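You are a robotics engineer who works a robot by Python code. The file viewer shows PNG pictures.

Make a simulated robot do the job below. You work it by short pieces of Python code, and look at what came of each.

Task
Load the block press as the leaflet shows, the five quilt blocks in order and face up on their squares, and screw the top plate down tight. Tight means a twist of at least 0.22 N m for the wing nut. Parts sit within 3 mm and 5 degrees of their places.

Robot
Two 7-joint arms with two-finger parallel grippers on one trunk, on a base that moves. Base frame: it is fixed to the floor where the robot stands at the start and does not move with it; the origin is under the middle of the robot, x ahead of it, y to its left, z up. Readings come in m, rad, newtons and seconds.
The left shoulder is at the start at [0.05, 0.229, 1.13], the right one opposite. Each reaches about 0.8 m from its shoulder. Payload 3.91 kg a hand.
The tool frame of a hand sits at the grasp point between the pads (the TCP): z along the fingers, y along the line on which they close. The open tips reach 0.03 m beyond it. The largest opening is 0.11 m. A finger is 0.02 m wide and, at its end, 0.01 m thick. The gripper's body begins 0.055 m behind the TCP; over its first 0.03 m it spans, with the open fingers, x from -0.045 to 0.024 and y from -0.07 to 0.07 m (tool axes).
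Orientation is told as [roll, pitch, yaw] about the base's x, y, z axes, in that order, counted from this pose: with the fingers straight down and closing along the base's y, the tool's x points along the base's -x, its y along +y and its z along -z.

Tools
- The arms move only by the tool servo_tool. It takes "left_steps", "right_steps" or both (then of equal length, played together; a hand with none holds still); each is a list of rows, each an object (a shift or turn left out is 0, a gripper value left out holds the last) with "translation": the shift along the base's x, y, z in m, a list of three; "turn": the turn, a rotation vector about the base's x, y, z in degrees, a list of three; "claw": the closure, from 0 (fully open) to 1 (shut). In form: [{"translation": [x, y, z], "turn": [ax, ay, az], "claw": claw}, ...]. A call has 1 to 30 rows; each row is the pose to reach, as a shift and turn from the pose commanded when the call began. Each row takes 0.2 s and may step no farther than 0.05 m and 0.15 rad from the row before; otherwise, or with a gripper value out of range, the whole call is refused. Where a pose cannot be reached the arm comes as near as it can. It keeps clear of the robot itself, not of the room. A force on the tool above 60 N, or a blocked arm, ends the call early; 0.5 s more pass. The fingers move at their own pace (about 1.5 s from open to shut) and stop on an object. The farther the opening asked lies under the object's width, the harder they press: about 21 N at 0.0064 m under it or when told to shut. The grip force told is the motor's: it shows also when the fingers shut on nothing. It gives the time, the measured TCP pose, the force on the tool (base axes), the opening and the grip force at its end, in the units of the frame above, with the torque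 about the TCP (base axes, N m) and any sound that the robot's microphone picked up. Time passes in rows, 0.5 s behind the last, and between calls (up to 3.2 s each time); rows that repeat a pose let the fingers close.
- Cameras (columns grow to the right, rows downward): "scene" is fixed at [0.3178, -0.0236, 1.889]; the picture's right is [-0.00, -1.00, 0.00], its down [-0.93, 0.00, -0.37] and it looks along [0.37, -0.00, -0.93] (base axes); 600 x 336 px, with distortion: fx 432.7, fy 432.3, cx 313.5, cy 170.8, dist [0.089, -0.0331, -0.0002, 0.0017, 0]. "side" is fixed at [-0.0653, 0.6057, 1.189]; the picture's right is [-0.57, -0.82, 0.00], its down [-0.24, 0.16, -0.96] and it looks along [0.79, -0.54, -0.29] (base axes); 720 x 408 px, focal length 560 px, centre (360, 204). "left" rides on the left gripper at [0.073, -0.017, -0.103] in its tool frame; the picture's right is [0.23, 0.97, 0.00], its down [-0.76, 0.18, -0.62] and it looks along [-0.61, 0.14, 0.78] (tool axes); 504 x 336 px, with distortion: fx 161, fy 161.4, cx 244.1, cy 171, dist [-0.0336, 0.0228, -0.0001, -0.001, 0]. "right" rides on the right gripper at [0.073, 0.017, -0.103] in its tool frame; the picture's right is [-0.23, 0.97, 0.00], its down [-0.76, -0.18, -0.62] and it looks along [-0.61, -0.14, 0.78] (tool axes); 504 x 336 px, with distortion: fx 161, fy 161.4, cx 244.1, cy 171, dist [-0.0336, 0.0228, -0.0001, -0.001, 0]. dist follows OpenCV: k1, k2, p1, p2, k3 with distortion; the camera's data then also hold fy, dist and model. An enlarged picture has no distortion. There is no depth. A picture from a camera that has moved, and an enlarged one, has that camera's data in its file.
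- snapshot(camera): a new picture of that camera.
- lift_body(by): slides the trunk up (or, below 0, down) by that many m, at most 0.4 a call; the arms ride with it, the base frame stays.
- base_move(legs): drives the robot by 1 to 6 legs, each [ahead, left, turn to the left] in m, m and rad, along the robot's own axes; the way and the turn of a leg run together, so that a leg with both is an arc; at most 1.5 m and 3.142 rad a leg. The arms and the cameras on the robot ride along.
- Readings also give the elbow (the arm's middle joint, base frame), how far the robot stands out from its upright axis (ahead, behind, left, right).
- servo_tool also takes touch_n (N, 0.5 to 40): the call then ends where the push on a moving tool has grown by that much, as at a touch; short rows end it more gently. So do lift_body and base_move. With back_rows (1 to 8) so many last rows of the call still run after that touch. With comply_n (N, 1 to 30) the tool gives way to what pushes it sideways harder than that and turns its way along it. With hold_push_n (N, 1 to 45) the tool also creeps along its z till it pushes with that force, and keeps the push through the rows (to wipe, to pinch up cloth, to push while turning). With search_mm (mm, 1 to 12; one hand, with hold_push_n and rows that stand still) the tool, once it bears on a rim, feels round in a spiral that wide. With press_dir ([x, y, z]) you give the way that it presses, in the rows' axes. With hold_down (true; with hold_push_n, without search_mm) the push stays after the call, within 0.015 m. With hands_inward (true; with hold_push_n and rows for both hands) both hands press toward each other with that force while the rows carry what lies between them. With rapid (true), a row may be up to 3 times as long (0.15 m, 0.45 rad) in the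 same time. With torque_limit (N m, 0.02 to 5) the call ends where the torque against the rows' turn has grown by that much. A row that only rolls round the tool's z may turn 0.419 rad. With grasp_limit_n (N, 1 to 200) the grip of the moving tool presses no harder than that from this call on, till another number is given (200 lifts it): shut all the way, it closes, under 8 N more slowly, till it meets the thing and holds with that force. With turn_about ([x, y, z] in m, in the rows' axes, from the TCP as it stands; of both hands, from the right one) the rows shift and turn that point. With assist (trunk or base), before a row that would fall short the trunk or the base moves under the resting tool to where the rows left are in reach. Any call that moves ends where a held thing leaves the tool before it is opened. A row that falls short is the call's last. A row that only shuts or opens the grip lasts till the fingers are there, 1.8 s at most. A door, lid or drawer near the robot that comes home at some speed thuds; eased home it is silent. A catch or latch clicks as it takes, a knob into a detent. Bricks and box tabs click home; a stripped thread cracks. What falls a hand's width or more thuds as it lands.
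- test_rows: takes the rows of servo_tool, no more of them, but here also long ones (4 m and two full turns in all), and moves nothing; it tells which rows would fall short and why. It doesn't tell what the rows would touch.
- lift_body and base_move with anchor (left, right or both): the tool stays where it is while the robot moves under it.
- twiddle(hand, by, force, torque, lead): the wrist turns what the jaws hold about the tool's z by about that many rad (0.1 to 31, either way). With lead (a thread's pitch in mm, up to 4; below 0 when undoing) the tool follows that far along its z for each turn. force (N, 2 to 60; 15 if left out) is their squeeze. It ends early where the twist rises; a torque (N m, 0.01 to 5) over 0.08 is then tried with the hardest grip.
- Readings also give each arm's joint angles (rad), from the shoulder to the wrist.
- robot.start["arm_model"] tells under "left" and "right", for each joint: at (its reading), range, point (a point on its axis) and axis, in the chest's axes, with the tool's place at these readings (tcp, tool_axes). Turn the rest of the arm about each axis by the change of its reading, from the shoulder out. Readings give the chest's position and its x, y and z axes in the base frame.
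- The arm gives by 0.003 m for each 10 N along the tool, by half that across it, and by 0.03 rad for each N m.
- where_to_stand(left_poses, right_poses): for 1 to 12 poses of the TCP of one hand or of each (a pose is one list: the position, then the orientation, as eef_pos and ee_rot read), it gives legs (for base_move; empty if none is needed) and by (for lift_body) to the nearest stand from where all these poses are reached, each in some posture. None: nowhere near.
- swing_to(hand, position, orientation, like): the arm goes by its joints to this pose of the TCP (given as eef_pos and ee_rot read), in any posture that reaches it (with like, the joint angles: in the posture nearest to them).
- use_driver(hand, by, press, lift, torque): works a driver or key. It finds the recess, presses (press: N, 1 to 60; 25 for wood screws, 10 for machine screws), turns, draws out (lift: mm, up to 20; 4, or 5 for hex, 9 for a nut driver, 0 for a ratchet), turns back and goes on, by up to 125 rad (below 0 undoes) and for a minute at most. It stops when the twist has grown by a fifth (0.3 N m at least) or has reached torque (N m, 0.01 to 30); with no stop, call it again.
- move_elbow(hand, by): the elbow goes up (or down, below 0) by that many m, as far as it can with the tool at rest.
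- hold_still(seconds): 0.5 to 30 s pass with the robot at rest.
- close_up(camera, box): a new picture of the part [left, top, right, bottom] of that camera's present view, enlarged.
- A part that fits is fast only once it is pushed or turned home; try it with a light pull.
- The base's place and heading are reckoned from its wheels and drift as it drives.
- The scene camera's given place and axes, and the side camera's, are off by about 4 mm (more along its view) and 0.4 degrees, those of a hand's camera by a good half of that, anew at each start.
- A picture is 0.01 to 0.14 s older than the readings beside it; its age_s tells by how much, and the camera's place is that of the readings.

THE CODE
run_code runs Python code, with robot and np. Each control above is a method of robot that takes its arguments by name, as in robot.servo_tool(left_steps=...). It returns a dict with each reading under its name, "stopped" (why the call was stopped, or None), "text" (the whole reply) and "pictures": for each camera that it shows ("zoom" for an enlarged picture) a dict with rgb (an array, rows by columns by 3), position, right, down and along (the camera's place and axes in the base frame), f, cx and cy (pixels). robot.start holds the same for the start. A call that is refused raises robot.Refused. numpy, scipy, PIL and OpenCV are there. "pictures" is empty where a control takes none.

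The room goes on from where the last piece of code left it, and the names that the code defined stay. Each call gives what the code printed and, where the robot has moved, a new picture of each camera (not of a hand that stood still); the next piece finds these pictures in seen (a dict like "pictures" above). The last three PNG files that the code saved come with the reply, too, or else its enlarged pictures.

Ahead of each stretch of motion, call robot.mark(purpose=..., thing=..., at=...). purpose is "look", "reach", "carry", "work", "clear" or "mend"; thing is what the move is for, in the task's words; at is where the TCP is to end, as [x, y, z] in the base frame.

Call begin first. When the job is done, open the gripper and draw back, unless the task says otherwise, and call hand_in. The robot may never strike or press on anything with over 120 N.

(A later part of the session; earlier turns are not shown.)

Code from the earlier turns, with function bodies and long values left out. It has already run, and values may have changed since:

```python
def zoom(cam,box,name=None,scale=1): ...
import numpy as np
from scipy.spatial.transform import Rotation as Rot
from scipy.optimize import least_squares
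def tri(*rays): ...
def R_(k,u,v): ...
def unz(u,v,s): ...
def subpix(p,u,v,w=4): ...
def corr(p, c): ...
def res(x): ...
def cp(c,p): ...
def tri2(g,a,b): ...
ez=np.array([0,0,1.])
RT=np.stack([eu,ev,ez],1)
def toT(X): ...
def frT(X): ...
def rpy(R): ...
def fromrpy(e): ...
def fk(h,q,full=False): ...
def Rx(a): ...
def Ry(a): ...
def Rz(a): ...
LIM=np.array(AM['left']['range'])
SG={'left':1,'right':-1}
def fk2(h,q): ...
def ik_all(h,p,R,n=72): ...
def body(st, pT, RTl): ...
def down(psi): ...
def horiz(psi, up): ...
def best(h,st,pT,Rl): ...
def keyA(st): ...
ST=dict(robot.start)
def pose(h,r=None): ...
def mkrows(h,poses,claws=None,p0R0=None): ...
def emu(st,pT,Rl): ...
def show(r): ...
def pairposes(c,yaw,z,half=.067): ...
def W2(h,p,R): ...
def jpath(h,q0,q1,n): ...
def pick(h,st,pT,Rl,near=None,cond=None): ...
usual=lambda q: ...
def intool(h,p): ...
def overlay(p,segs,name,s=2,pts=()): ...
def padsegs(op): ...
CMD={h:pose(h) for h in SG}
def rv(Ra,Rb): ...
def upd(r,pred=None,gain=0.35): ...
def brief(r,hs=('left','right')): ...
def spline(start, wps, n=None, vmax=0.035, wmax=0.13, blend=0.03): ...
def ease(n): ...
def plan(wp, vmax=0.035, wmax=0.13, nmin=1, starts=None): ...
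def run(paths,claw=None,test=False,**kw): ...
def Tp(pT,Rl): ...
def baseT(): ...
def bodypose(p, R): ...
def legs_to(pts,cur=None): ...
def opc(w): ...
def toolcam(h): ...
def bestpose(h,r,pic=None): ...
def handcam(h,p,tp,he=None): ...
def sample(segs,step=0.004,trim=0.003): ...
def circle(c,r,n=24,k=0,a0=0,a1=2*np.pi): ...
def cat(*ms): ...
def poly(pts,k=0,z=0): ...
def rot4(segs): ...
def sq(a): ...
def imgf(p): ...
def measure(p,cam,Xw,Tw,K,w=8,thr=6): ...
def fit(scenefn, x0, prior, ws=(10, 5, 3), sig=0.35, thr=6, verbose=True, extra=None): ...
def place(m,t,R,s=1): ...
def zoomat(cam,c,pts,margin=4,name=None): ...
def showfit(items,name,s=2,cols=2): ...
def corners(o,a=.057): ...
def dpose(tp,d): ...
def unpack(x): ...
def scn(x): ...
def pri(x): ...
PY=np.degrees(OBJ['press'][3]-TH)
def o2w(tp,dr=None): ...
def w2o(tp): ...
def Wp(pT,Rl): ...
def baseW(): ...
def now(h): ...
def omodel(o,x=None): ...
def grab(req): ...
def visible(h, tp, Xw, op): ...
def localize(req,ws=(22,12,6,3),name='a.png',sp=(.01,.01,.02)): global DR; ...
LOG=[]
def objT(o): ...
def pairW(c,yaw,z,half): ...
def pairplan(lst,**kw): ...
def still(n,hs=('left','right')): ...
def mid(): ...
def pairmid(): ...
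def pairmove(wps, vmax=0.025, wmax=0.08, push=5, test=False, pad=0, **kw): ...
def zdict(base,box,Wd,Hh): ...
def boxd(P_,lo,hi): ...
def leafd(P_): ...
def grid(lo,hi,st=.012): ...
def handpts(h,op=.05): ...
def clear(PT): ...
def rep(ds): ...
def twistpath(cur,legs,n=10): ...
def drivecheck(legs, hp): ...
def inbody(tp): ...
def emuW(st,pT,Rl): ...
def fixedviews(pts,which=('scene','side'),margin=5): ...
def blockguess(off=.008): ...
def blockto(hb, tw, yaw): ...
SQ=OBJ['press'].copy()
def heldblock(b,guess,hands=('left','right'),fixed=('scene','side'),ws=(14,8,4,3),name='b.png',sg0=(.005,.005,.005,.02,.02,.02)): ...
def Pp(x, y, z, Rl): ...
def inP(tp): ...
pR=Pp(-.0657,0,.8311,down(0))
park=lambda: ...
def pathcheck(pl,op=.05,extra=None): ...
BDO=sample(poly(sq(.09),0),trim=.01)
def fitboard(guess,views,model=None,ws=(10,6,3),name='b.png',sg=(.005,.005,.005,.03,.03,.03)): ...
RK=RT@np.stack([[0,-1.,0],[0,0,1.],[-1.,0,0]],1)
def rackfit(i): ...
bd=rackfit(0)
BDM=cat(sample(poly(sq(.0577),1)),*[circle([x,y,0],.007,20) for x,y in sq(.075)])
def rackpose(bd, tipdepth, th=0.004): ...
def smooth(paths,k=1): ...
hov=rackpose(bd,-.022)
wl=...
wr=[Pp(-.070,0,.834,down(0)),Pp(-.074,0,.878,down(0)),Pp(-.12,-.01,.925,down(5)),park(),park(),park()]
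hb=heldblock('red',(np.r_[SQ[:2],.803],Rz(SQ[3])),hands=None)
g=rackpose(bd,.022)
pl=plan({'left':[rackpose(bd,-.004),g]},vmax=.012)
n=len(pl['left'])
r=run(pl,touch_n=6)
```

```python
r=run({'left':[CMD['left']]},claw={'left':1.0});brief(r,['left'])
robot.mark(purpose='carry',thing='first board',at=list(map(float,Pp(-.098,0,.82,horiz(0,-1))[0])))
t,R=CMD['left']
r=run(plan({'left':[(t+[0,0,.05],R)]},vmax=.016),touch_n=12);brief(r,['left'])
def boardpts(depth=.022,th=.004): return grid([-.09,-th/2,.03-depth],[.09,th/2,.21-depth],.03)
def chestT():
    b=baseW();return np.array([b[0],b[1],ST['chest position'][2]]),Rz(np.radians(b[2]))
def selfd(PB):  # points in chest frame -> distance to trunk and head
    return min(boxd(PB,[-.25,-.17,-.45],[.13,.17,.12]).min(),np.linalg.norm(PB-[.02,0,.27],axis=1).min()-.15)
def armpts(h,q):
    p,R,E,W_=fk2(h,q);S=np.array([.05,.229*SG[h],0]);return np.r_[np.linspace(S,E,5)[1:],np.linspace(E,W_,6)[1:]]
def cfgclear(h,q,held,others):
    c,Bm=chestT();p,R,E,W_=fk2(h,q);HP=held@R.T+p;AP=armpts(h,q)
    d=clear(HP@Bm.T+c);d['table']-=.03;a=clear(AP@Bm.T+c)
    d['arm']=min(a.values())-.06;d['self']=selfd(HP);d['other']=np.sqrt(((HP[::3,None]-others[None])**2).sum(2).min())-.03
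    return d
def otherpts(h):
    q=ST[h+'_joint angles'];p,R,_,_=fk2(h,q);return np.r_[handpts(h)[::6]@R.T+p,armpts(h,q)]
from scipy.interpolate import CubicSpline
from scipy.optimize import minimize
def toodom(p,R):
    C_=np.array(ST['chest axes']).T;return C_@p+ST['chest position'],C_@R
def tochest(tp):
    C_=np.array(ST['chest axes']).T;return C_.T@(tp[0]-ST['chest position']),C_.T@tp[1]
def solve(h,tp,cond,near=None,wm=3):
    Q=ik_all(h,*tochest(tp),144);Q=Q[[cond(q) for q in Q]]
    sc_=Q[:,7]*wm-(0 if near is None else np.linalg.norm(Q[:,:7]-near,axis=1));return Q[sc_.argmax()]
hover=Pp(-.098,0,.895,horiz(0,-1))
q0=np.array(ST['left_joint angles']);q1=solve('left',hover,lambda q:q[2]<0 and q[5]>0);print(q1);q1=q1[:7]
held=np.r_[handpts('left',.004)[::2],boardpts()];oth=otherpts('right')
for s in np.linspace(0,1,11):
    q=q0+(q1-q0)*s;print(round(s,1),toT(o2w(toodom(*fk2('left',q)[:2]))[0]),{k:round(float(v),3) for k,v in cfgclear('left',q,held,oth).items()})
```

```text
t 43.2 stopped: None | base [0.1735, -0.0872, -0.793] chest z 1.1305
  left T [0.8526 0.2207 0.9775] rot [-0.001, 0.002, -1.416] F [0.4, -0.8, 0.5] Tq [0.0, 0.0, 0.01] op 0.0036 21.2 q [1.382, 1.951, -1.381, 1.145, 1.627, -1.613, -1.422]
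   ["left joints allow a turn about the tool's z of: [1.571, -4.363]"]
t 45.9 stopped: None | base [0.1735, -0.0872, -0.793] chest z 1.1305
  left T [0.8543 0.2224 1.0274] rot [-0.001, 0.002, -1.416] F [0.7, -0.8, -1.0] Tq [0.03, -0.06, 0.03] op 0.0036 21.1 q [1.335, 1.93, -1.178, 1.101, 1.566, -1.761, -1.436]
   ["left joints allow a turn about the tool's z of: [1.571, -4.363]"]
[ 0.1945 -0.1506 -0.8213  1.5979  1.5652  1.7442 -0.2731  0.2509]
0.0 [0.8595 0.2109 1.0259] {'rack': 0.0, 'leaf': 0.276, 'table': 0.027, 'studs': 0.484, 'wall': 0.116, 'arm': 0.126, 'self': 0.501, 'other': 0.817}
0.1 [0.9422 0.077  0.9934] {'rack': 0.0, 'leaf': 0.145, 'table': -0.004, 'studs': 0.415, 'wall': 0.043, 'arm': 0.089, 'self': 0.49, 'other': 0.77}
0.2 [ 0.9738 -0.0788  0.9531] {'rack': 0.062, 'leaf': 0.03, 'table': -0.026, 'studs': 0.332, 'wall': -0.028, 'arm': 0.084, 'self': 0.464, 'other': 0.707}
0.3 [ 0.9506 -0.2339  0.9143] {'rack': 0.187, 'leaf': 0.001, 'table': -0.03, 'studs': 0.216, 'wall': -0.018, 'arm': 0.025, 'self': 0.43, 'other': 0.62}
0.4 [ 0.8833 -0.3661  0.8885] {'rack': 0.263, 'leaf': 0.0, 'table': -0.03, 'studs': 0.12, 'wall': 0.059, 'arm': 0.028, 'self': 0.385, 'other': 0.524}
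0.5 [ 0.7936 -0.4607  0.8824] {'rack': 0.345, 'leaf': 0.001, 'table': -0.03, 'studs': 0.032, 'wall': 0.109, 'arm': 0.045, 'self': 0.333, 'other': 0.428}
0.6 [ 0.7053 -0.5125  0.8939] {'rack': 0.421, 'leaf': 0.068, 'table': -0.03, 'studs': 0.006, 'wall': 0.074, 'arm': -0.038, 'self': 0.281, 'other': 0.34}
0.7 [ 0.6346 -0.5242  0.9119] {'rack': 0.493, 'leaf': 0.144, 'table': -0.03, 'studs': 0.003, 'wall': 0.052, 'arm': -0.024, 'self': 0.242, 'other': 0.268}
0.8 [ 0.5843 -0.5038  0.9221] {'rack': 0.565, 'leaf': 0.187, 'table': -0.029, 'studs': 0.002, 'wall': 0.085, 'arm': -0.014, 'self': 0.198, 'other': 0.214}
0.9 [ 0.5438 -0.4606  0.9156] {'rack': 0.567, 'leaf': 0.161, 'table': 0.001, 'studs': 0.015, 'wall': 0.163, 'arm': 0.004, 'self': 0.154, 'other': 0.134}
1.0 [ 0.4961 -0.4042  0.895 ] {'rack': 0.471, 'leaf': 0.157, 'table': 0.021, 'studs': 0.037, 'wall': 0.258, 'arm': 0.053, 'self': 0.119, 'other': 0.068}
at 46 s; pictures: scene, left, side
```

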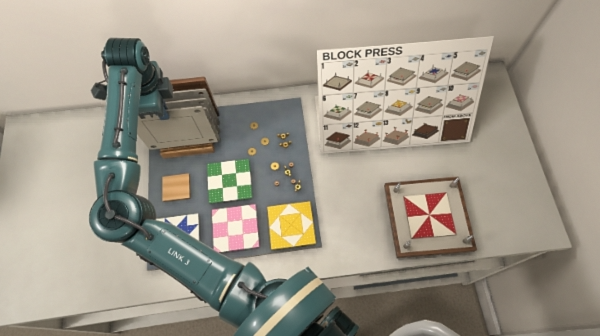

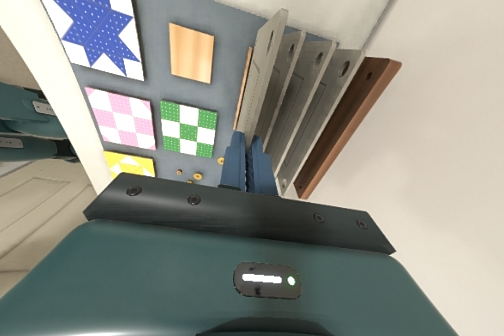

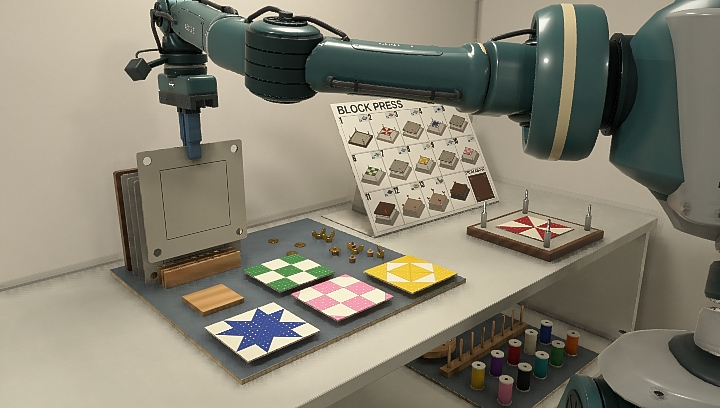

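```python
import time
def optpath(h,qa,qb,held,oth,init=None,N=22,marg=None,maxiter=60,fade=True):
    marg=marg or dict(rack=.05,leaf=.06,table=.04,studs=.05,wall=.06,arm=.05,self=.06,other=.06)
    ks=np.linspace(0,1,5);ss=np.linspace(0,1,N+1)
    da,db=cfgclear(h,qa,held,oth),cfgclear(h,qb,held,oth)
    def path(x): return CubicSpline(ks,np.r_[[qa],x.reshape(3,7),[qb]],bc_type='natural')(ss)
    def rs(x):
        Q=path(x);F=[fk2(h,q) for q in Q];r=[]
        for i in range(N): r+=list((F[i+1][0]-F[i][0])/.035*.8)+list(rv(F[i+1][1],F[i][1])/.13*.8)+list((Q[i+1]-Q[i])/.2*.6)
        for s,q in zip(ss[1:-1],Q[1:-1]):
            d=cfgclear(h,q,held,oth)
            for k in marg:
                m=min(marg[k],da[k]+s*.25,db[k]+(1-s)*.25);r.append(max(0,m-d[k])*150)
            r+=list(np.maximum(0,.2-np.minimum(q-LIM[:,0],LIM[:,1]-q))*30)
        return np.array(r)
    x0=(np.array([qa+(qb-qa)*s for s in ks[1:4]]) if init is None else np.array(init)).ravel()
    s=least_squares(rs,x0,max_nfev=maxiter,diff_step=None,ftol=1e-3)
    return s.x.reshape(3,7),CubicSpline(ks,np.r_[[qa],s.x.reshape(3,7),[qb]],bc_type='natural')
t0=time.time()
back=Wp([.785,.19,1.04],down(-90))
qa=solve('left',back,lambda q:q[2]<0 and q[5]<0,near=q0,wm=0)[:7];print(qa)
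init=[[1.7,1.4,-1.5,1.6,1.6,-1.1,-1.1],[1.4,.6,-1.3,1.8,1.6,0,-.8],[.7,.1,-1.0,1.8,1.6,1.1,-.5]]
held=np.r_[handpts('left',.004)[::4],boardpts()]
via,spl=optpath('left',qa,q1,held,oth,init,maxiter=25);print(time.time()-t0);print(via)
for s in np.linspace(0,1,13):
    q=spl(s);tp=o2w(toodom(*fk2('left',q)[:2]));print(round(s,2),toT(tp[0]).round(2),toT(tp[1][:,2]).round(2),q.round(2),{k:round(float(v),3) for k,v in cfgclear('left',q,held,oth).items()})
```

```text
[ 1.3919  2.1664 -1.2148  1.5262  1.6635 -1.7814 -1.2388]
6.548460006713867
[[ 0.9927  2.2154 -1.0702  2.019   2.3853 -0.7342 -0.6567]
 [ 0.5884  1.3394 -0.8826  2.1028  2.5508  0.751  -0.7659]
 [ 0.6297 -0.0033 -0.502   1.6258  1.913   1.3506 -0.9654]]
0.0 [0.78 0.19 1.04] [-0. -0. -1.] [ 1.39  2.17 -1.21  1.53  1.66 -1.78 -1.24] {'rack': 0.067, 'leaf': 0.26, 'table': 0.041, 'studs': 0.441, 'wall': 0.191, 'arm': 0.201, 'self': 0.428, 'other': 0.761}
0.08 [0.78 0.11 1.05] [ 0.13 -0.23 -0.96] [ 1.27  2.24 -1.16  1.71  1.93 -1.48 -1.  ] {'rack': 0.05, 'leaf': 0.143, 'table': 0.039, 'studs': 0.337, 'wall': 0.201, 'arm': 0.225, 'self': 0.383, 'other': 0.711}
0.17 [0.77 0.02 1.07] [ 0.19 -0.48 -0.86] [ 1.14  2.27 -1.11  1.88  2.18 -1.15 -0.79] {'rack': 0.101, 'leaf': 0.073, 'table': 0.05, 'studs': 0.248, 'wall': 0.215, 'arm': 0.227, 'self': 0.341, 'other': 0.642}
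0.25 [ 0.76 -0.09  1.07] [ 0.22 -0.7  -0.68] [ 0.99  2.22 -1.07  2.02  2.39 -0.73 -0.66] {'rack': 0.175, 'leaf': 0.07, 'table': 0.068, 'studs': 0.185, 'wall': 0.216, 'arm': 0.217, 'self': 0.308, 'other': 0.576}
0.33 [ 0.76 -0.19  1.06] [ 0.28 -0.86 -0.43] [ 0.83  2.04 -1.03  2.12  2.53 -0.22 -0.62] {'rack': 0.199, 'leaf': 0.074, 'table': 0.089, 'studs': 0.116, 'wall': 0.199, 'arm': 0.208, 'self': 0.286, 'other': 0.518}
0.42 [ 0.76 -0.27  1.04] [ 0.42 -0.89 -0.17] [ 0.68  1.75 -0.98  2.15  2.6   0.3  -0.67] {'rack': 0.238, 'leaf': 0.064, 'table': 0.113, 'studs': 0.118, 'wall': 0.169, 'arm': 0.201, 'self': 0.24, 'other': 0.463}
0.5 [ 0.76 -0.34  1.03] [ 0.59 -0.8   0.09] [ 0.59  1.34 -0.88  2.1   2.55  0.75 -0.77] {'rack': 0.304, 'leaf': 0.06, 'table': 0.129, 'studs': 0.089, 'wall': 0.144, 'arm': 0.158, 'self': 0.214, 'other': 0.399}
0.58 [ 0.75 -0.4   1.06] [ 0.76 -0.58  0.28] [ 0.59  0.85 -0.73  1.96  2.38  1.05 -0.89] {'rack': 0.406, 'leaf': 0.073, 'table': 0.126, 'studs': 0.111, 'wall': 0.129, 'arm': 0.112, 'self': 0.223, 'other': 0.31}
0.67 [ 0.73 -0.44  1.08] [ 0.91 -0.33  0.27] [ 0.63  0.36 -0.58  1.78  2.14  1.22 -0.97] {'rack': 0.498, 'leaf': 0.078, 'table': 0.15, 'studs': 0.122, 'wall': 0.133, 'arm': 0.062, 'self': 0.251, 'other': 0.217}
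0.75 [ 0.68 -0.47  1.07] [ 0.98 -0.17  0.13] [ 0.63 -0.   -0.5   1.63  1.91  1.35 -0.97] {'rack': 0.547, 'leaf': 0.09, 'table': 0.165, 'studs': 0.126, 'wall': 0.174, 'arm': 0.047, 'self': 0.266, 'other': 0.132}
0.83 [ 0.62 -0.48  1.02] [ 1.   -0.09  0.03] [ 0.54 -0.18 -0.53  1.56  1.75  1.48 -0.82] {'rack': 0.536, 'leaf': 0.109, 'table': 0.133, 'studs': 0.088, 'wall': 0.192, 'arm': 0.048, 'self': 0.246, 'other': 0.071}
0.92 [ 0.56 -0.45  0.96] [ 1.   -0.05  0.  ] [ 0.39 -0.2  -0.66  1.56  1.64  1.61 -0.57] {'rack': 0.503, 'leaf': 0.129, 'table': 0.076, 'studs': 0.047, 'wall': 0.223, 'arm': 0.049, 'self': 0.196, 'other': 0.059}
1.0 [ 0.5 -0.4  0.9] [ 1.   -0.04  0.  ] [ 0.19 -0.15 -0.82  1.6   1.57  1.74 -0.27] {'rack': 0.471, 'leaf': 0.157, 'table': 0.021, 'studs': 0.037, 'wall': 0.273, 'arm': 0.053, 'self': 0.119, 'other': 0.068}
at 46 s; pictures: none, as the robot has not moved
```

```python
def jac(h,q):
    p,R,_,_=fk2(h,q);J=np.zeros((6,7))
    for i in range(7):
        d=np.array(q,float);d[i]+=1e-5;p2,R2,_,_=fk2(h,d);J[:3,i]=(p2-p)/1e-5;J[3:,i]=rv(R2,R)/1e-5
    return p,R,J
def simik(h,q,ps,sub=3):
    q=np.array(q,float);out=[];prev=fk2(h,q)[:2]
    for tp in ps:
        tc=tochest(tp)
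        for k in range(1,sub+1):
            pt=prev[0]+(tc[0]-prev[0])*k/sub;Rt=Rot.from_rotvec(rv(tc[1],prev[1])*k/sub).as_matrix()@prev[1]
            for _ in range(3):
                p,R,J=jac(h,q);e=np.r_[pt-p,rv(Rt,R)];q=np.clip(q+J.T@np.linalg.solve(J@J.T+1e-5*np.eye(6),e),LIM[:,0],LIM[:,1])
        prev=tc;out.append(q.copy())
    return np.array(out)
CM0={'left':Pp(.073,0,.842,down(180))}
old=plan({'left':wl},vmax=.036,starts=CM0)['left']
print(simik('left',[1.395,0.674,-1.621,1.358,1.466,-1.382,-1.536],old)[-1],'real [1.36 1.934 -1.222 1.105 1.576 -1.738 -1.445]')
dense=[toodom(*fk2('left',spl(s))[:2]) for s in np.linspace(0,1,41)]
pl=smooth(plan({'left':dense},vmax=.042,wmax=.14));print(len(pl['left']))
Qs=simik('left',q0,pl['left'])
for q in Qs[::2]: 
    c,Bm=chestT();print(q.round(2),(Bm@fk2('left',q)[2]+c).round(2),round(float(cfgclear('left',q,held,oth)['arm']),3))
print(Qs[-1])
```

```text
[ 1.632   1.904  -1.3082  1.1171  1.4081 -1.8478 -1.4385] real [1.36 1.934 -1.222 1.105 1.576 -1.738 -1.445]
33
[ 1.35  1.98 -1.19  1.19  1.59 -1.77 -1.39] [0.55 0.24 1.16] 0.139
[ 1.39  2.11 -1.21  1.45  1.64 -1.78 -1.26] [0.52 0.26 1.16] 0.182
[ 1.51  2.18 -1.22  1.67  1.75 -1.69 -1.01] [0.5  0.27 1.15] 0.222
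[ 1.61  2.16 -1.25  1.83  1.87 -1.52 -0.74] [0.5  0.27 1.13] 0.228
[ 1.68  2.12 -1.33  1.95  1.94 -1.29 -0.49] [0.51 0.26 1.12] 0.223
[ 1.72  2.04 -1.47  2.05  1.93 -0.95 -0.29] [0.53 0.25 1.11] 0.21
[ 1.69  1.93 -1.64  2.13  1.77 -0.48 -0.01] [0.56 0.23 1.12] 0.199
[ 2.08  1.79 -2.19  2.16  0.48 -0.24  1.29] [0.6  0.19 1.1 ] 0.192
[ 2.18  1.44 -2.57  2.13 -0.64 -0.72  2.62] [0.65 0.12 1.15] 0.188
[ 1.94  1.1  -2.45  2.06 -0.58 -1.23  2.86] [0.68 0.02 1.17] 0.13
[ 1.81  0.86 -2.28  1.94 -0.4  -1.55  2.94] [ 0.68 -0.05  1.17] 0.113
[ 1.71  0.65 -2.08  1.8  -0.2  -1.79  2.99] [ 0.67 -0.12  1.16] 0.118
[ 1.58  0.43 -1.87  1.64 -0.03 -2.    3.  ] [ 0.64 -0.19  1.13] 0.129
[ 1.34  0.27 -1.66  1.57 -0.15 -2.01  3.  ] [ 0.6  -0.22  1.06] 0.12
[ 0.93  0.15 -1.36  1.57 -0.69 -2.01  2.88] [ 0.54 -0.2   0.95] 0.05
[ 0.52  0.03 -1.08  1.59 -1.21 -2.01  2.84] [ 0.46 -0.15  0.87] 0.025
[ 0.41  0.   -1.07  1.6  -1.31 -2.01  2.9 ] [ 0.44 -0.13  0.85] 0.014
[ 0.4073  0.0031 -1.071   1.598  -1.3084 -2.0071  2.9046]
at 46 s; pictures: none, as the robot has not moved
```

```python
c,Bm=chestT()
for z in(.815,.90,.98):
    Q=ik_all('left',*tochest(Pp(-.098,0,z,horiz(0,-1))),72);Q=Q[Q[:,5]>0];print(z)
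    for q in Q: print('  ',q.round(2),(Bm@fk2('left',q[:7])[2]+c).round(3),round(float(cfgclear('left',q[:7],held,oth)['arm']),3))
ps=pl['left'][1::2]+[pl['left'][-1],Pp(-.098,0,.815,horiz(0,-1))]
run({'left':ps},test=True)
```

```text
0.815
   [-0.   -0.37 -0.5   1.36  1.24  1.45  0.04  0.04] [ 0.288 -0.101  0.844] 0.105
   [ 0.02 -0.32 -0.56  1.36  1.31  1.51  0.02  0.08] [ 0.302 -0.1    0.84 ] 0.105
   [ 0.06 -0.28 -0.62  1.36  1.38  1.56  0.01  0.13] [ 0.317 -0.1    0.837] 0.101
   [ 0.09 -0.23 -0.68  1.36  1.45  1.61 -0.    0.17] [ 0.332 -0.1    0.834] 0.086
   [ 0.13 -0.19 -0.74  1.36  1.52  1.67 -0.01  0.21] [ 0.347 -0.102  0.833] 0.071
   [ 0.16 -0.15 -0.81  1.36  1.58  1.73 -0.01  0.25] [ 0.363 -0.104  0.833] 0.057
   [ 0.2  -0.12 -0.87  1.36  1.65  1.78 -0.01  0.23] [ 0.377 -0.108  0.833] 0.045
   [ 0.25 -0.08 -0.93  1.36  1.72  1.84  0.    0.17] [ 0.392 -0.112  0.835] 0.033
   [ 0.29 -0.05 -1.    1.36  1.79  1.89  0.01  0.12] [ 0.406 -0.117  0.838] 0.024
   [ 0.34 -0.03 -1.07  1.36  1.86  1.94  0.03  0.06] [ 0.42  -0.122  0.842] 0.017
   [ 0.39 -0.   -1.13  1.36  1.94  2.    0.05  0.01] [ 0.433 -0.129  0.846] 0.014
0.9
   [ 0.01 -0.36 -0.59  1.61  1.3   1.46 -0.25  0.04] [ 0.29  -0.104  0.845] 0.129
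   [ 0.05 -0.31 -0.64  1.61  1.36  1.53 -0.27  0.09] [ 0.307 -0.105  0.84 ] 0.111
   [ 0.09 -0.26 -0.69  1.61  1.42  1.59 -0.28  0.14] [ 0.325 -0.106  0.837] 0.094
   [ 0.13 -0.22 -0.74  1.61  1.48  1.65 -0.28  0.19] [ 0.343 -0.108  0.835] 0.077
   [ 0.18 -0.17 -0.8   1.61  1.54  1.72 -0.29  0.23] [ 0.36  -0.111  0.835] 0.06
   [ 0.22 -0.13 -0.85  1.61  1.6   1.78 -0.29  0.23] [ 0.378 -0.114  0.836] 0.045
   [ 0.27 -0.09 -0.91  1.61  1.66  1.84 -0.29  0.16] [ 0.395 -0.119  0.838] 0.032
   [ 0.32 -0.05 -0.97  1.61  1.72  1.91 -0.28  0.1 ] [ 0.412 -0.124  0.841] 0.022
   [ 0.37 -0.02 -1.02  1.61  1.78  1.97 -0.27  0.04] [ 0.428 -0.13   0.846] 0.016
0.98
   [ 0.1  -0.39 -0.65  1.77  1.34  1.49 -0.51  0.01] [ 0.297 -0.128  0.851] 0.125
   [ 0.14 -0.34 -0.69  1.77  1.39  1.56 -0.52  0.07] [ 0.316 -0.13   0.847] 0.106
   [ 0.19 -0.29 -0.73  1.77  1.44  1.63 -0.53  0.12] [ 0.335 -0.132  0.845] 0.087
   [ 0.24 -0.24 -0.78  1.77  1.5   1.7  -0.54  0.16] [ 0.354 -0.135  0.844] 0.07
   [ 0.28 -0.19 -0.82  1.77  1.55  1.76 -0.54  0.21] [ 0.373 -0.139  0.845] 0.054
   [ 0.34 -0.15 -0.87  1.77  1.61  1.83 -0.54  0.17] [ 0.392 -0.144  0.847] 0.041
   [ 0.39 -0.11 -0.92  1.77  1.66  1.9  -0.54  0.11] [ 0.411 -0.148  0.851] 0.031
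   [ 0.44 -0.07 -0.97  1.77  1.72  1.97 -0.53  0.04] [ 0.429 -0.154  0.857] 0.025
test: every row is in reach
at 46 s; pictures: scene, side
```

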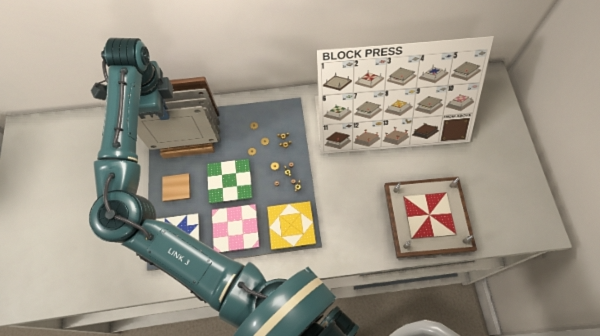

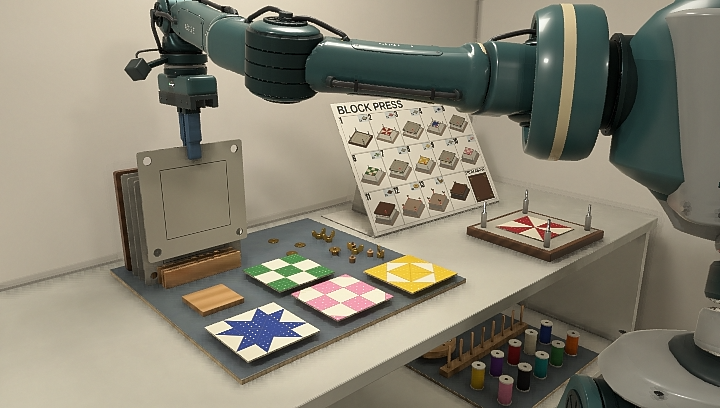

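```python
dense=[toodom(*fk2('left',spl(s))[:2]) for s in np.linspace(0,1,41)]
pa=smooth(plan({'left':dense[:25]},vmax=.036,wmax=.125));print(len(pa['left']))
run(pa,test=True)
r=run(pa);brief(r,['left']);print('plan',spl(.6).round(2),'elbow',toT(o2w((np.array(r['left_elbow']),np.eye(3)))[0]))
```

```text
26
test: every row is in reach
t 52.1 stopped: None | base [0.1735, -0.0872, -0.793] chest z 1.1325
  left T [ 0.7518 -0.3974  1.07  ] rot [-1.975, -0.707, 1.407] F [-0.1, 0.5, -1.1] Tq [0.03, 0.04, 0.0] op 0.0036 21.2 q [1.578, 0.916, -1.977, 1.918, -0.489, -1.518, 2.808]
   ["left joints allow a turn about the tool's z of: [6.109, -0.349]"]
plan [ 0.6   0.75 -0.7   1.92  2.33  1.09 -0.91] elbow [ 0.6844 -0.0431  1.1261]
at 52 s; pictures: scene, left, side
```

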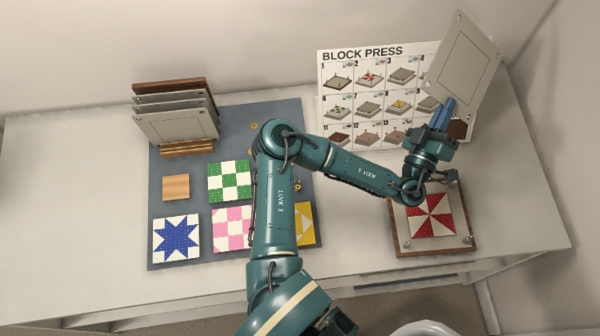

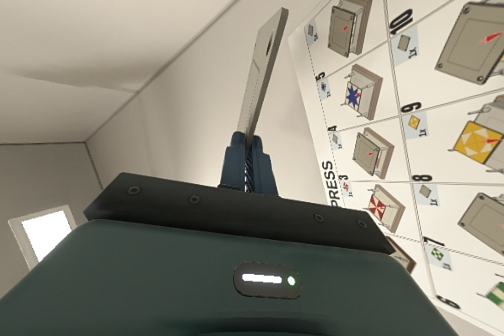

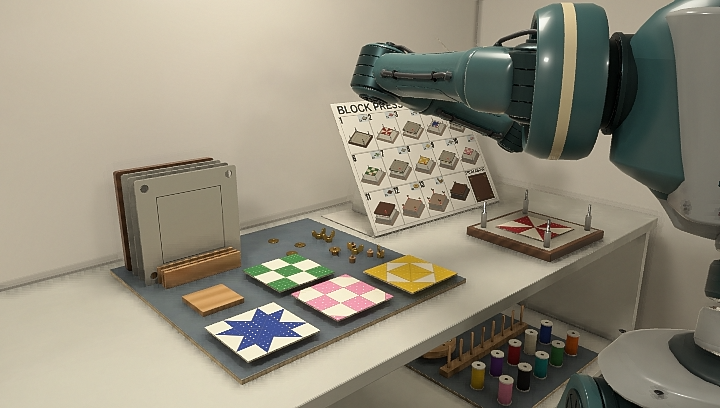

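```python
pb=smooth(plan({'left':dense[25:]},vmax=.036,wmax=.125));print(len(pb['left']))
run({'left':pb['left']+[Pp(-.098,0,z,horiz(0,-1)) for z in(.88,.86,.84,.83,.82,.815)]},test=True)
for z in(.815,.83,.85,.90):
    Q=ik_all('left',*tochest(Pp(-.098,0,z,horiz(0,-1))),72);print(z,Q[Q[:,5]<0].round(2))
```

```text
15
test: left hand would fall short: row 18, 19, 20, 21 (row 18: the arm would meet the robot's body; short by 0.019 m and 0.0 rad; the last pose is in reach with the trunk moved by -0.05 m; with assist the robot looks for a place from which the rows are in reach)
0.815 []
0.83 []
0.85 []
0.9 [[ 0.01 -0.36 -0.59  1.61 -1.84 -1.46  2.9   0.04]
 [ 0.05 -0.31 -0.64  1.61 -1.78 -1.53  2.88  0.09]
 [ 0.09 -0.26 -0.69  1.61 -1.72 -1.59  2.87  0.13]
 [ 0.13 -0.21 -0.74  1.61 -1.67 -1.65  2.86  0.14]
 [ 0.17 -0.17 -0.8   1.61 -1.61 -1.72  2.86  0.14]
 [ 0.22 -0.13 -0.85  1.61 -1.55 -1.78  2.86  0.14]
 [ 0.27 -0.09 -0.91  1.61 -1.49 -1.84  2.86  0.14]
 [ 0.32 -0.05 -0.97  1.61 -1.43 -1.91  2.87  0.1 ]
 [ 0.37 -0.02 -1.03  1.61 -1.36 -1.97  2.88  0.04]]
at 52 s; pictures: scene, side
```

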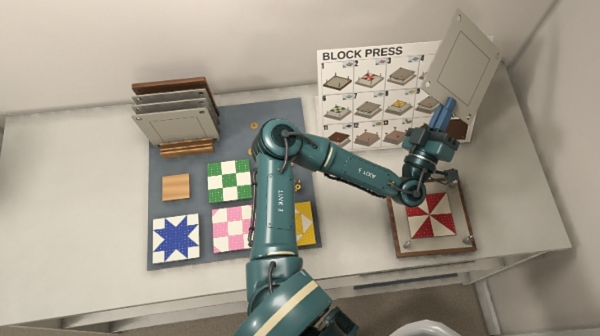

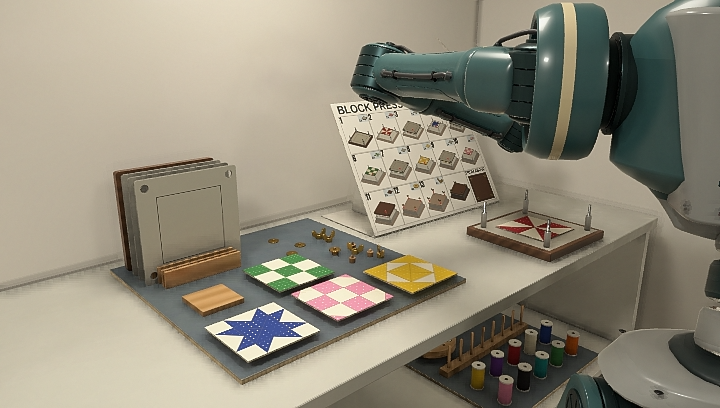

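```python
def worst(ps,cond):
    c,Bm=chestT()
    for tp in ps:
        Q=ik_all('left',*tochest(tp),72);Q=Q[[cond(q) for q in Q]] if len(Q) else Q
        if not len(Q): print('none');continue
        E=np.array([Bm@fk2('left',q[:7])[2]+c for q in Q]);d=boxd(E,[.468,-.75,.75],[1.05,.7,.781])
        print(toT(o2w(tp)[0]).round(2),len(Q),'elbow z',E[:,2].min().round(2),E[:,2].max().round(2),'u',E[:,0].min().round(2),E[:,0].max().round(2),'min table dist',d.min().round(3),'J7',Q[:,6].min().round(2),Q[:,6].max().round(2))
worst(pb['left'],lambda q:q[5]<0 and q[2]<0)
pathcheck(pb,.004,boardpts())
```

```text
[ 0.74 -0.41  1.07] 24 elbow z 0.85 1.17 u 0.44 0.68 min table dist 0.066 J7 1.52 2.96
[ 0.74 -0.42  1.08] 24 elbow z 0.85 1.16 u 0.44 0.68 min table dist 0.069 J7 1.64 2.96
[ 0.73 -0.43  1.08] 26 elbow z 0.86 1.24 u 0.42 0.68 min table dist 0.076 J7 -2.95 2.98
[ 0.72 -0.44  1.08] 29 elbow z 0.86 1.25 u 0.39 0.67 min table dist 0.085 J7 -3.0 3.0
[ 0.7  -0.46  1.08] 29 elbow z 0.87 1.25 u 0.37 0.65 min table dist 0.095 J7 -2.97 2.96
[ 0.67 -0.47  1.06] 27 elbow z 0.88 1.25 u 0.37 0.63 min table dist 0.104 J7 -2.94 2.86
[ 0.65 -0.48  1.05] 22 elbow z 0.88 1.25 u 0.36 0.6 min table dist 0.107 J7 -2.82 2.64
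[ 0.62 -0.48  1.02] 18 elbow z 0.88 1.24 u 0.36 0.56 min table dist 0.105 J7 -2.64 2.59
[ 0.59 -0.47  1.  ] 17 elbow z 0.87 1.23 u 0.34 0.53 min table dist 0.101 J7 -2.49 2.61
[ 0.57 -0.46  0.97] 13 elbow z 0.86 1.21 u 0.34 0.51 min table dist 0.096 J7 -2.31 2.65
[ 0.55 -0.45  0.95] 11 elbow z 0.85 1.19 u 0.33 0.48 min table dist 0.089 J7 -2.16 2.7
[ 0.53 -0.43  0.93] 10 elbow z 0.85 0.87 u 0.31 0.46 min table dist 0.084 J7 2.71 2.78
[ 0.51 -0.42  0.91] 9 elbow z 0.84 0.85 u 0.3 0.44 min table dist 0.079 J7 2.79 2.83
[ 0.5  -0.41  0.9 ] 9 elbow z 0.84 0.85 u 0.29 0.43 min table dist 0.078 J7 2.84 2.88
[ 0.5 -0.4  0.9] 9 elbow z 0.84 0.85 u 0.29 0.43 min table dist 0.077 J7 2.87 2.91
left {'rack': 0.435, 'leaf': 0.075, 'table': 0.051, 'studs': 0.029, 'wall': 0.127}
at 52 s; pictures: none, as the robot has not moved
```

```python
r=run(pb);brief(r,['left']);print('elbow',toT(o2w((np.array(r['left_elbow']),np.eye(3)))[0]))
def heldguess(depth=.022,th=.004,up=-1):
    t,R=o2w(CMD['left']);n=R[:,1]*up;x=R[:,2];return t+x*(.12-depth)+n*th/2,np.stack([x,np.cross(n,x),n],1)
def measboard(g,model=None,**kw):
    b=fitboard(g,fixedviews([g[0]+g[1]@[x,y,0] for x,y in sq(.092)]),model,name=None,**kw)
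    vs=fixedviews([g[0]+g[1]@[x,y,z] for x,y in sq(.095) for z in(0,-.03)]);showfit([(p,c,*place(BDM if model is None else model,*b)) for p,c in vs],'b.png',1.35,2)
    p=Rz(SQ[3]).T@(b[0]-[SQ[0],SQ[1],0]);e=np.degrees(Rot.from_matrix(Rz(SQ[3]).T@b[1]).as_euler('xyz'));print('board in press axes',p,'rpy',e.round(2));return b
g=heldguess();print(inP(o2w(CMD['left']))[0],Rz(SQ[3]).T@(g[0]-[SQ[0],SQ[1],0]))
bh=measboard(g,ws=(16,10,5,3))
```

```text
t 55.7 stopped: None | base [0.1735, -0.0872, -0.793] chest z 1.1351
  left T [ 0.4978 -0.3974  0.8944] rot [-1.573, -0.003, 1.682] F [-0.2, -0.2, -1.5] Tq [-0.01, 0.1, 0.02] op 0.0036 21.1 q [0.293, -0.065, -0.953, 1.59, -1.443, -1.887, 2.887]
   ["left joints allow a turn about the tool's z of: [5.934, 0.0]"]
elbow [ 0.4039 -0.1181  0.8413]
[-0.0989  0.0002  0.8948] [-0.0009  0.0001  0.8969]
fit: [(181, 185, 0.16), (67, 72, 0.23)]
board in press axes [-0.0013 -0.0005  0.8971] rpy [ 0.45  0.35 -0.24]
at 56 s; pictures: scene, left, side, b.png
```

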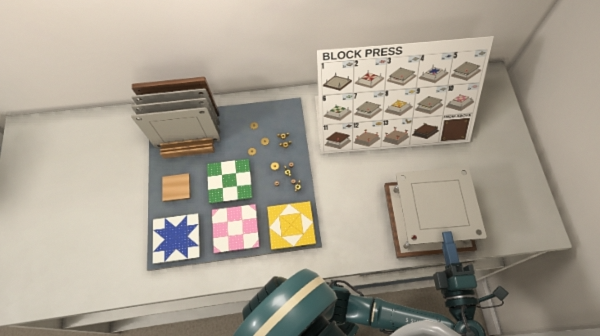

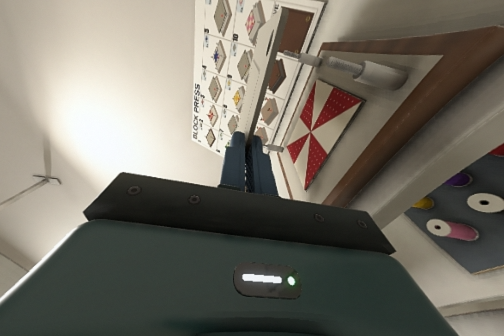

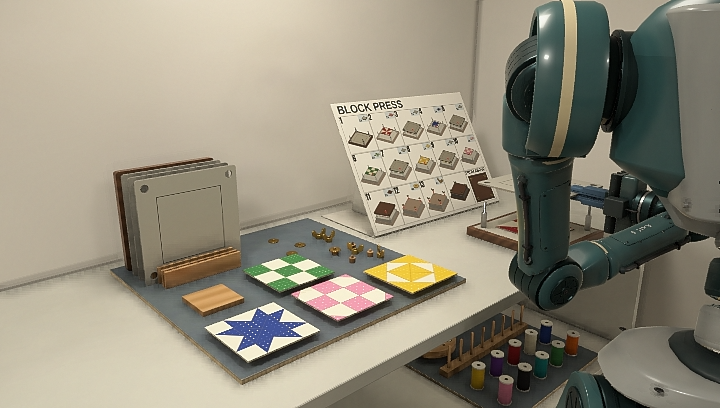

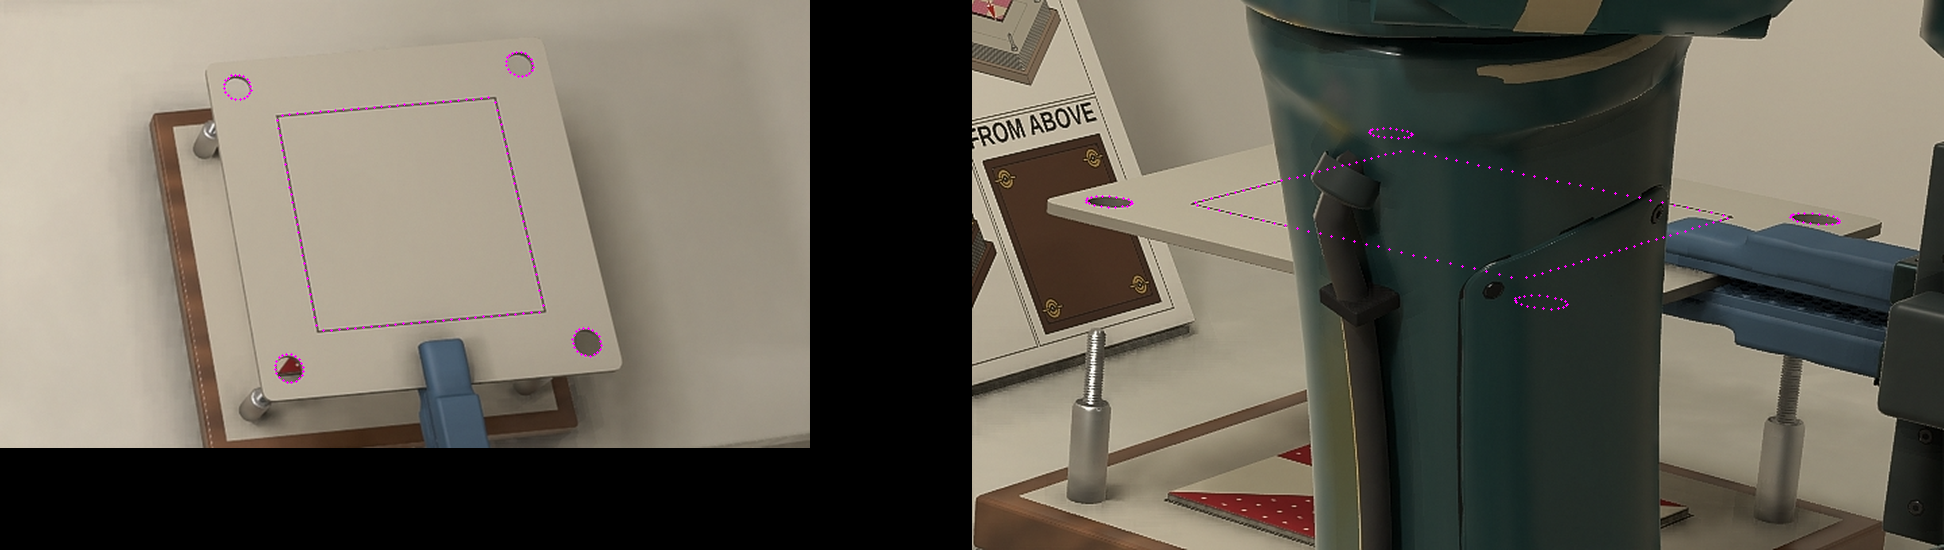

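```python
def toolfor(h,obj,target):
    # tool pose (odometry) that takes the held thing from pose obj to pose target (both world)
    t,R=o2w(CMD[h]);dR=target[1]@obj[1].T;return w2o((target[0]+dR@(t-obj[0]),dR@R))
def PW(x,y,z,pitch=0.): return Rz(SQ[3])@[x,y,0]+[SQ[0],SQ[1],z],Rz(SQ[3])@Ry(np.radians(pitch))
def elbowT(h): return toT(o2w((np.array(ST[h+'_elbow']),np.eye(3)))[0])
tg=toolfor('left',bh,PW(-.0003,0,.883,.3))
pl=plan({'left':[tg]},vmax=.008);run(pl,test=True)
r=run(pl);brief(r,['left']);print(elbowT('left'))
r=upd(robot.move_elbow(hand='left',by=-0.01),CMD.copy());brief(r,['left']);print(elbowT('left'))
bh=measboard(heldguess(),ws=(8,5,3))
```

```text
test: every row is in reach
t 56.6 stopped: None | base [0.1735, -0.0872, -0.793] chest z 1.1351
  left T [ 0.4989 -0.3976  0.8788] rot [-1.568, 0.006, 1.684] F [0.4, -0.5, -1.0] Tq [0.0, 0.11, 0.02] op 0.0036 21.2 q [0.279, -0.061, -0.949, 1.553, -1.436, -1.876, 2.944]
   ["left joints allow a turn about the tool's z of: [5.934, 0.0]"]
[ 0.4052 -0.1138  0.8409]
t 57.1 stopped: None | base [0.1735, -0.0872, -0.793] chest z 1.1351
  left T [ 0.4991 -0.3975  0.8791] rot [-1.568, 0.006, 1.686] F [0.2, 0.1, -1.4] Tq [-0.01, 0.05, -0.02] op 0.0036 20.9 q [0.279, -0.061, -0.949, 1.555, -1.436, -1.876, 2.943]
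[ 0.4052 -0.1138  0.8409]
fit: [(187, 190, 0.17), (73, 80, 0.26)]
board in press axes [0.0005 0.0002 0.8816] rpy [-0.05  0.52 -0.19]
at 57 s; pictures: scene, left, side, b.png
```

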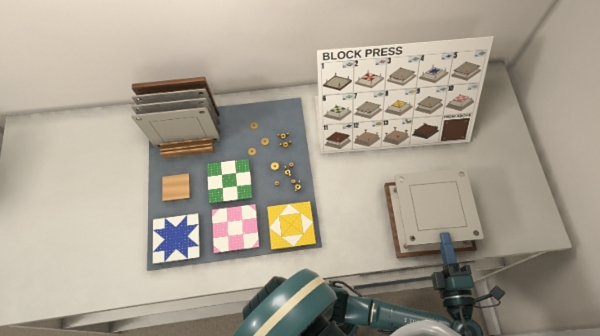

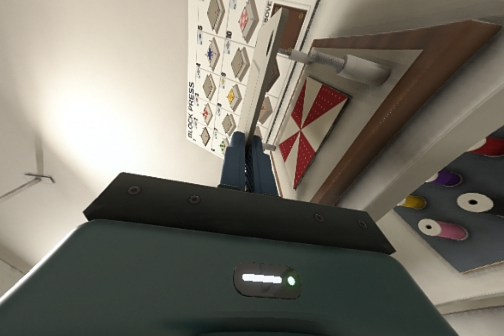

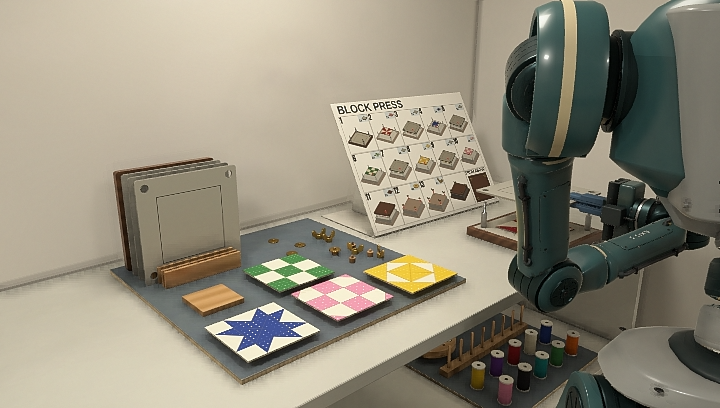

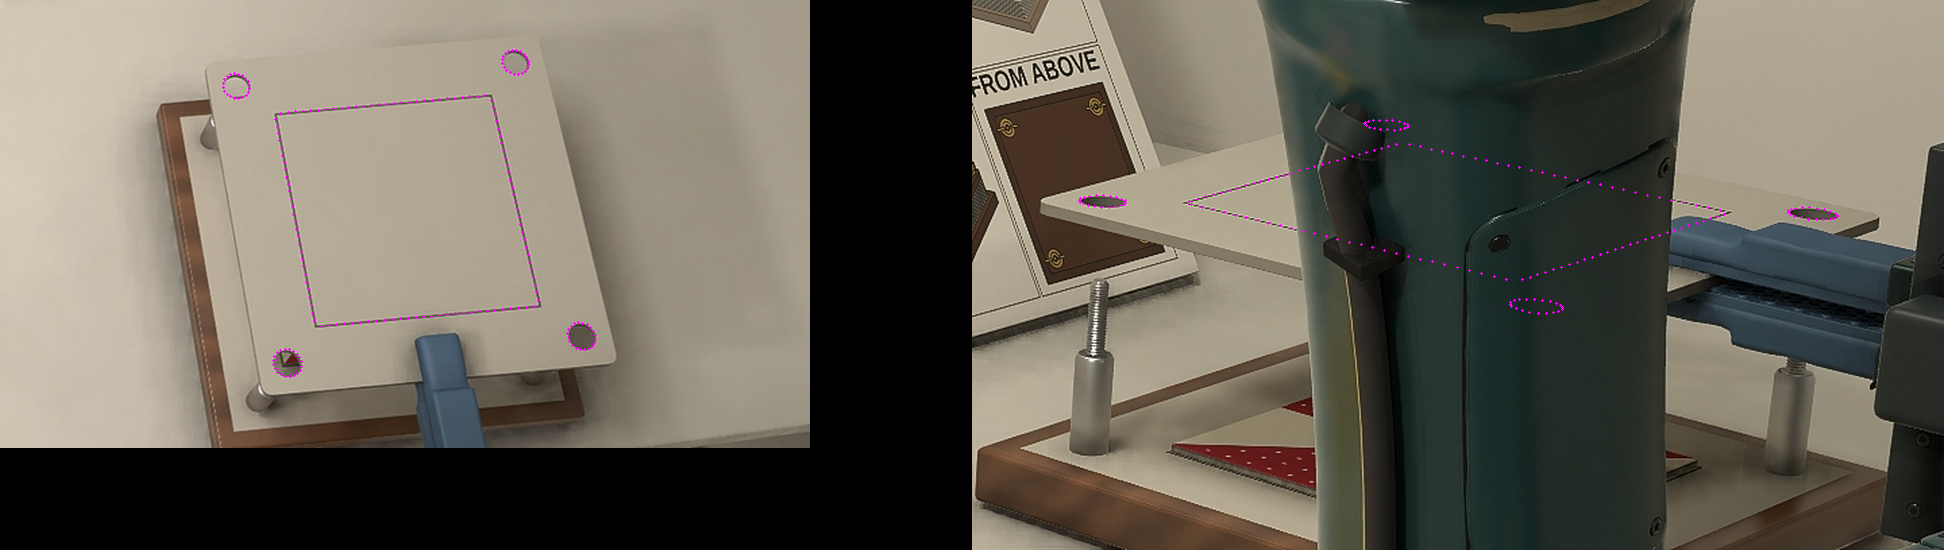

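```python
def elbowclear(q,st):
    c=np.array([st[0],st[1],st[3]]);Bm=Rz(np.radians(st[2]));_,_,pts,axs=fk('left',q,True);E=Bm@fk2('left',q)[2]+c;a=Bm@axs[3]
    b1=np.cross(a,ez);b1/=np.linalg.norm(b1);b2=np.cross(a,b1);an=np.linspace(0,6.28,36)
    P_=np.concatenate([E+s*a+.052*(np.outer(np.cos(an),b1)+np.outer(np.sin(an),b2)) for s in(-.05,0,.05)]);return E.round(3),round(boxd(P_,[.468,-.75,.75],[1.05,.7,.781]).min(),3)
b=baseW();q=np.array(ST['left_joint angles'])
print(b,[elbowclear(q,(*b,1.1351-d)) for d in(0,.03,.065)])
for du,dv in[(-.03,0),(-.05,0),(-.05,-.03),(-.07,0)]:
    st=(b[0]+du,b[1]+dv,b[2],1.1351);t,R=o2w(CMD['left']);Q=ik_all('left',*body(st,toT(t),RT.T@R),72);Q=Q[Q[:,5]<0]
    print(du,dv)
    for q in Q[::2]: print('  ',q.round(2),elbowclear(q[:7],(*st[:3],1.07)))
```

```text
[  0.1605  -0.111  -54.0564] [(array([ 0.403, -0.116,  0.842]), np.float64(0.021)), (array([ 0.403, -0.116,  0.812]), np.float64(0.001)), (array([ 0.403, -0.116,  0.777]), np.float64(0.0))]
-0.03 0
   [-0.   -0.37 -0.47  1.57 -1.87 -1.36  2.98  0.02] (array([ 0.258, -0.102,  0.784]), np.float64(0.148))
   [ 0.06 -0.26 -0.58  1.57 -1.74 -1.48  2.95  0.05] (array([ 0.292, -0.1  ,  0.775]), np.float64(0.121))
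   [ 0.14 -0.17 -0.69  1.57 -1.62 -1.6   2.94  0.07] (array([ 0.327, -0.101,  0.771]), np.float64(0.087))
   [ 0.22 -0.08 -0.8   1.57 -1.5  -1.73  2.94  0.06] (array([ 0.362, -0.105,  0.773]), np.float64(0.047))
   [ 0.31  0.   -0.93  1.57 -1.37 -1.85  2.96  0.05] (array([ 0.396, -0.113,  0.779]), np.float64(0.007))
   [ 0.41  0.07 -1.06  1.57 -1.24 -1.97  2.99  0.01] (array([ 0.427, -0.123,  0.79 ]), np.float64(0.0))
-0.05 0
   [ 0.   -0.4  -0.39  1.58 -1.89 -1.27  2.99  0.  ] (array([ 0.233, -0.107,  0.787]), np.float64(0.17))
   [ 0.06 -0.29 -0.5   1.58 -1.76 -1.39  2.95  0.05] (array([ 0.266, -0.102,  0.777]), np.float64(0.143))
   [ 0.12 -0.18 -0.6   1.58 -1.64 -1.52  2.94  0.06] (array([ 0.301, -0.1  ,  0.772]), np.float64(0.115))
   [ 0.2  -0.09 -0.72  1.58 -1.52 -1.64  2.94  0.07] (array([ 0.336, -0.101,  0.771]), np.float64(0.076))
   [ 0.28 -0.   -0.84  1.58 -1.4  -1.77  2.95  0.05] (array([ 0.371, -0.106,  0.776]), np.float64(0.034))
   [ 0.38  0.07 -0.97  1.58 -1.27 -1.89  2.98  0.02] (array([ 0.404, -0.115,  0.786]), np.float64(0.0))
-0.05 -0.03
   [-0.09 -0.35 -0.41  1.69 -1.87 -1.26  2.96  0.04] (array([ 0.229, -0.108,  0.781]), np.float64(0.173))
   [-0.03 -0.23 -0.52  1.69 -1.75 -1.39  2.93  0.07] (array([ 0.265, -0.103,  0.77 ]), np.float64(0.144))
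   [ 0.04 -0.13 -0.62  1.69 -1.64 -1.52  2.91  0.09] (array([ 0.302, -0.101,  0.765]), np.float64(0.114))
   [ 0.13 -0.03 -0.73  1.69 -1.52 -1.65  2.91  0.09] (array([ 0.339, -0.103,  0.765]), np.float64(0.073))
   [ 0.22  0.07 -0.85  1.69 -1.41 -1.78  2.93  0.07] (array([ 0.376, -0.109,  0.77 ]), np.float64(0.029))
   [ 0.32  0.14 -0.98  1.69 -1.29 -1.91  2.96  0.04] (array([ 0.411, -0.118,  0.78 ]), np.float64(0.0))
-0.07 0
   [ 0.03 -0.37 -0.35  1.58 -1.86 -1.24  2.98  0.03] (array([ 0.225, -0.109,  0.785]), np.float64(0.178))
   [ 0.08 -0.26 -0.46  1.58 -1.73 -1.37  2.95  0.06] (array([ 0.258, -0.103,  0.775]), np.float64(0.151))
   [ 0.14 -0.16 -0.58  1.58 -1.6  -1.49  2.93  0.07] (array([ 0.293, -0.1  ,  0.771]), np.float64(0.123))
   [ 0.22 -0.06 -0.69  1.58 -1.48 -1.62  2.94  0.06] (array([ 0.328, -0.101,  0.772]), np.float64(0.085))
   [ 0.3   0.03 -0.82  1.58 -1.36 -1.74  2.96  0.05] (array([ 0.363, -0.104,  0.778]), np.float64(0.043))
   [ 0.39  0.11 -0.95  1.58 -1.23 -1.86  2.99  0.01] (array([ 0.396, -0.112,  0.788]), np.float64(0.004))
at 57 s; pictures: none, as the robot has not moved
```

```python
b=baseW();L=legs_to([(b[0]-.06,b[1],b[2])],b)
r=upd(robot.base_move(legs=L,anchor='left'));brief(r,['left']);b=baseW();q=np.array(ST['left_joint angles'])
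print(b,[elbowclear(q,(*b,ST['chest position'][2]-d)) for d in(0,.03,.065)])
bh=measboard(heldguess(),ws=(14,8,5,3))
```

```text
t 59.0 stopped: None | base [0.1147, -0.0947, -0.793] chest z 1.135
  left T [ 0.5013 -0.3971  0.8793] rot [-1.568, 0.006, 1.686] F [-0.3, -0.2, -0.5] Tq [-0.04, 0.07, -0.02] op 0.0036 20.8 q [0.307, 0.031, -0.855, 1.581, -1.354, -1.778, 2.957]
[  0.1013  -0.1096 -54.0564] [(array([ 0.374, -0.105,  0.843]), np.float64(0.041)), (array([ 0.374, -0.105,  0.813]), np.float64(0.031)), (array([ 0.374, -0.105,  0.778]), np.float64(0.03))]
fit: [(190, 191, 0.23), (101, 106, 0.16)]
board in press axes [0.0019 0.0004 0.8811] rpy [-0.27  0.39 -0.14]
at 59 s; pictures: scene, right, side, b.png
```

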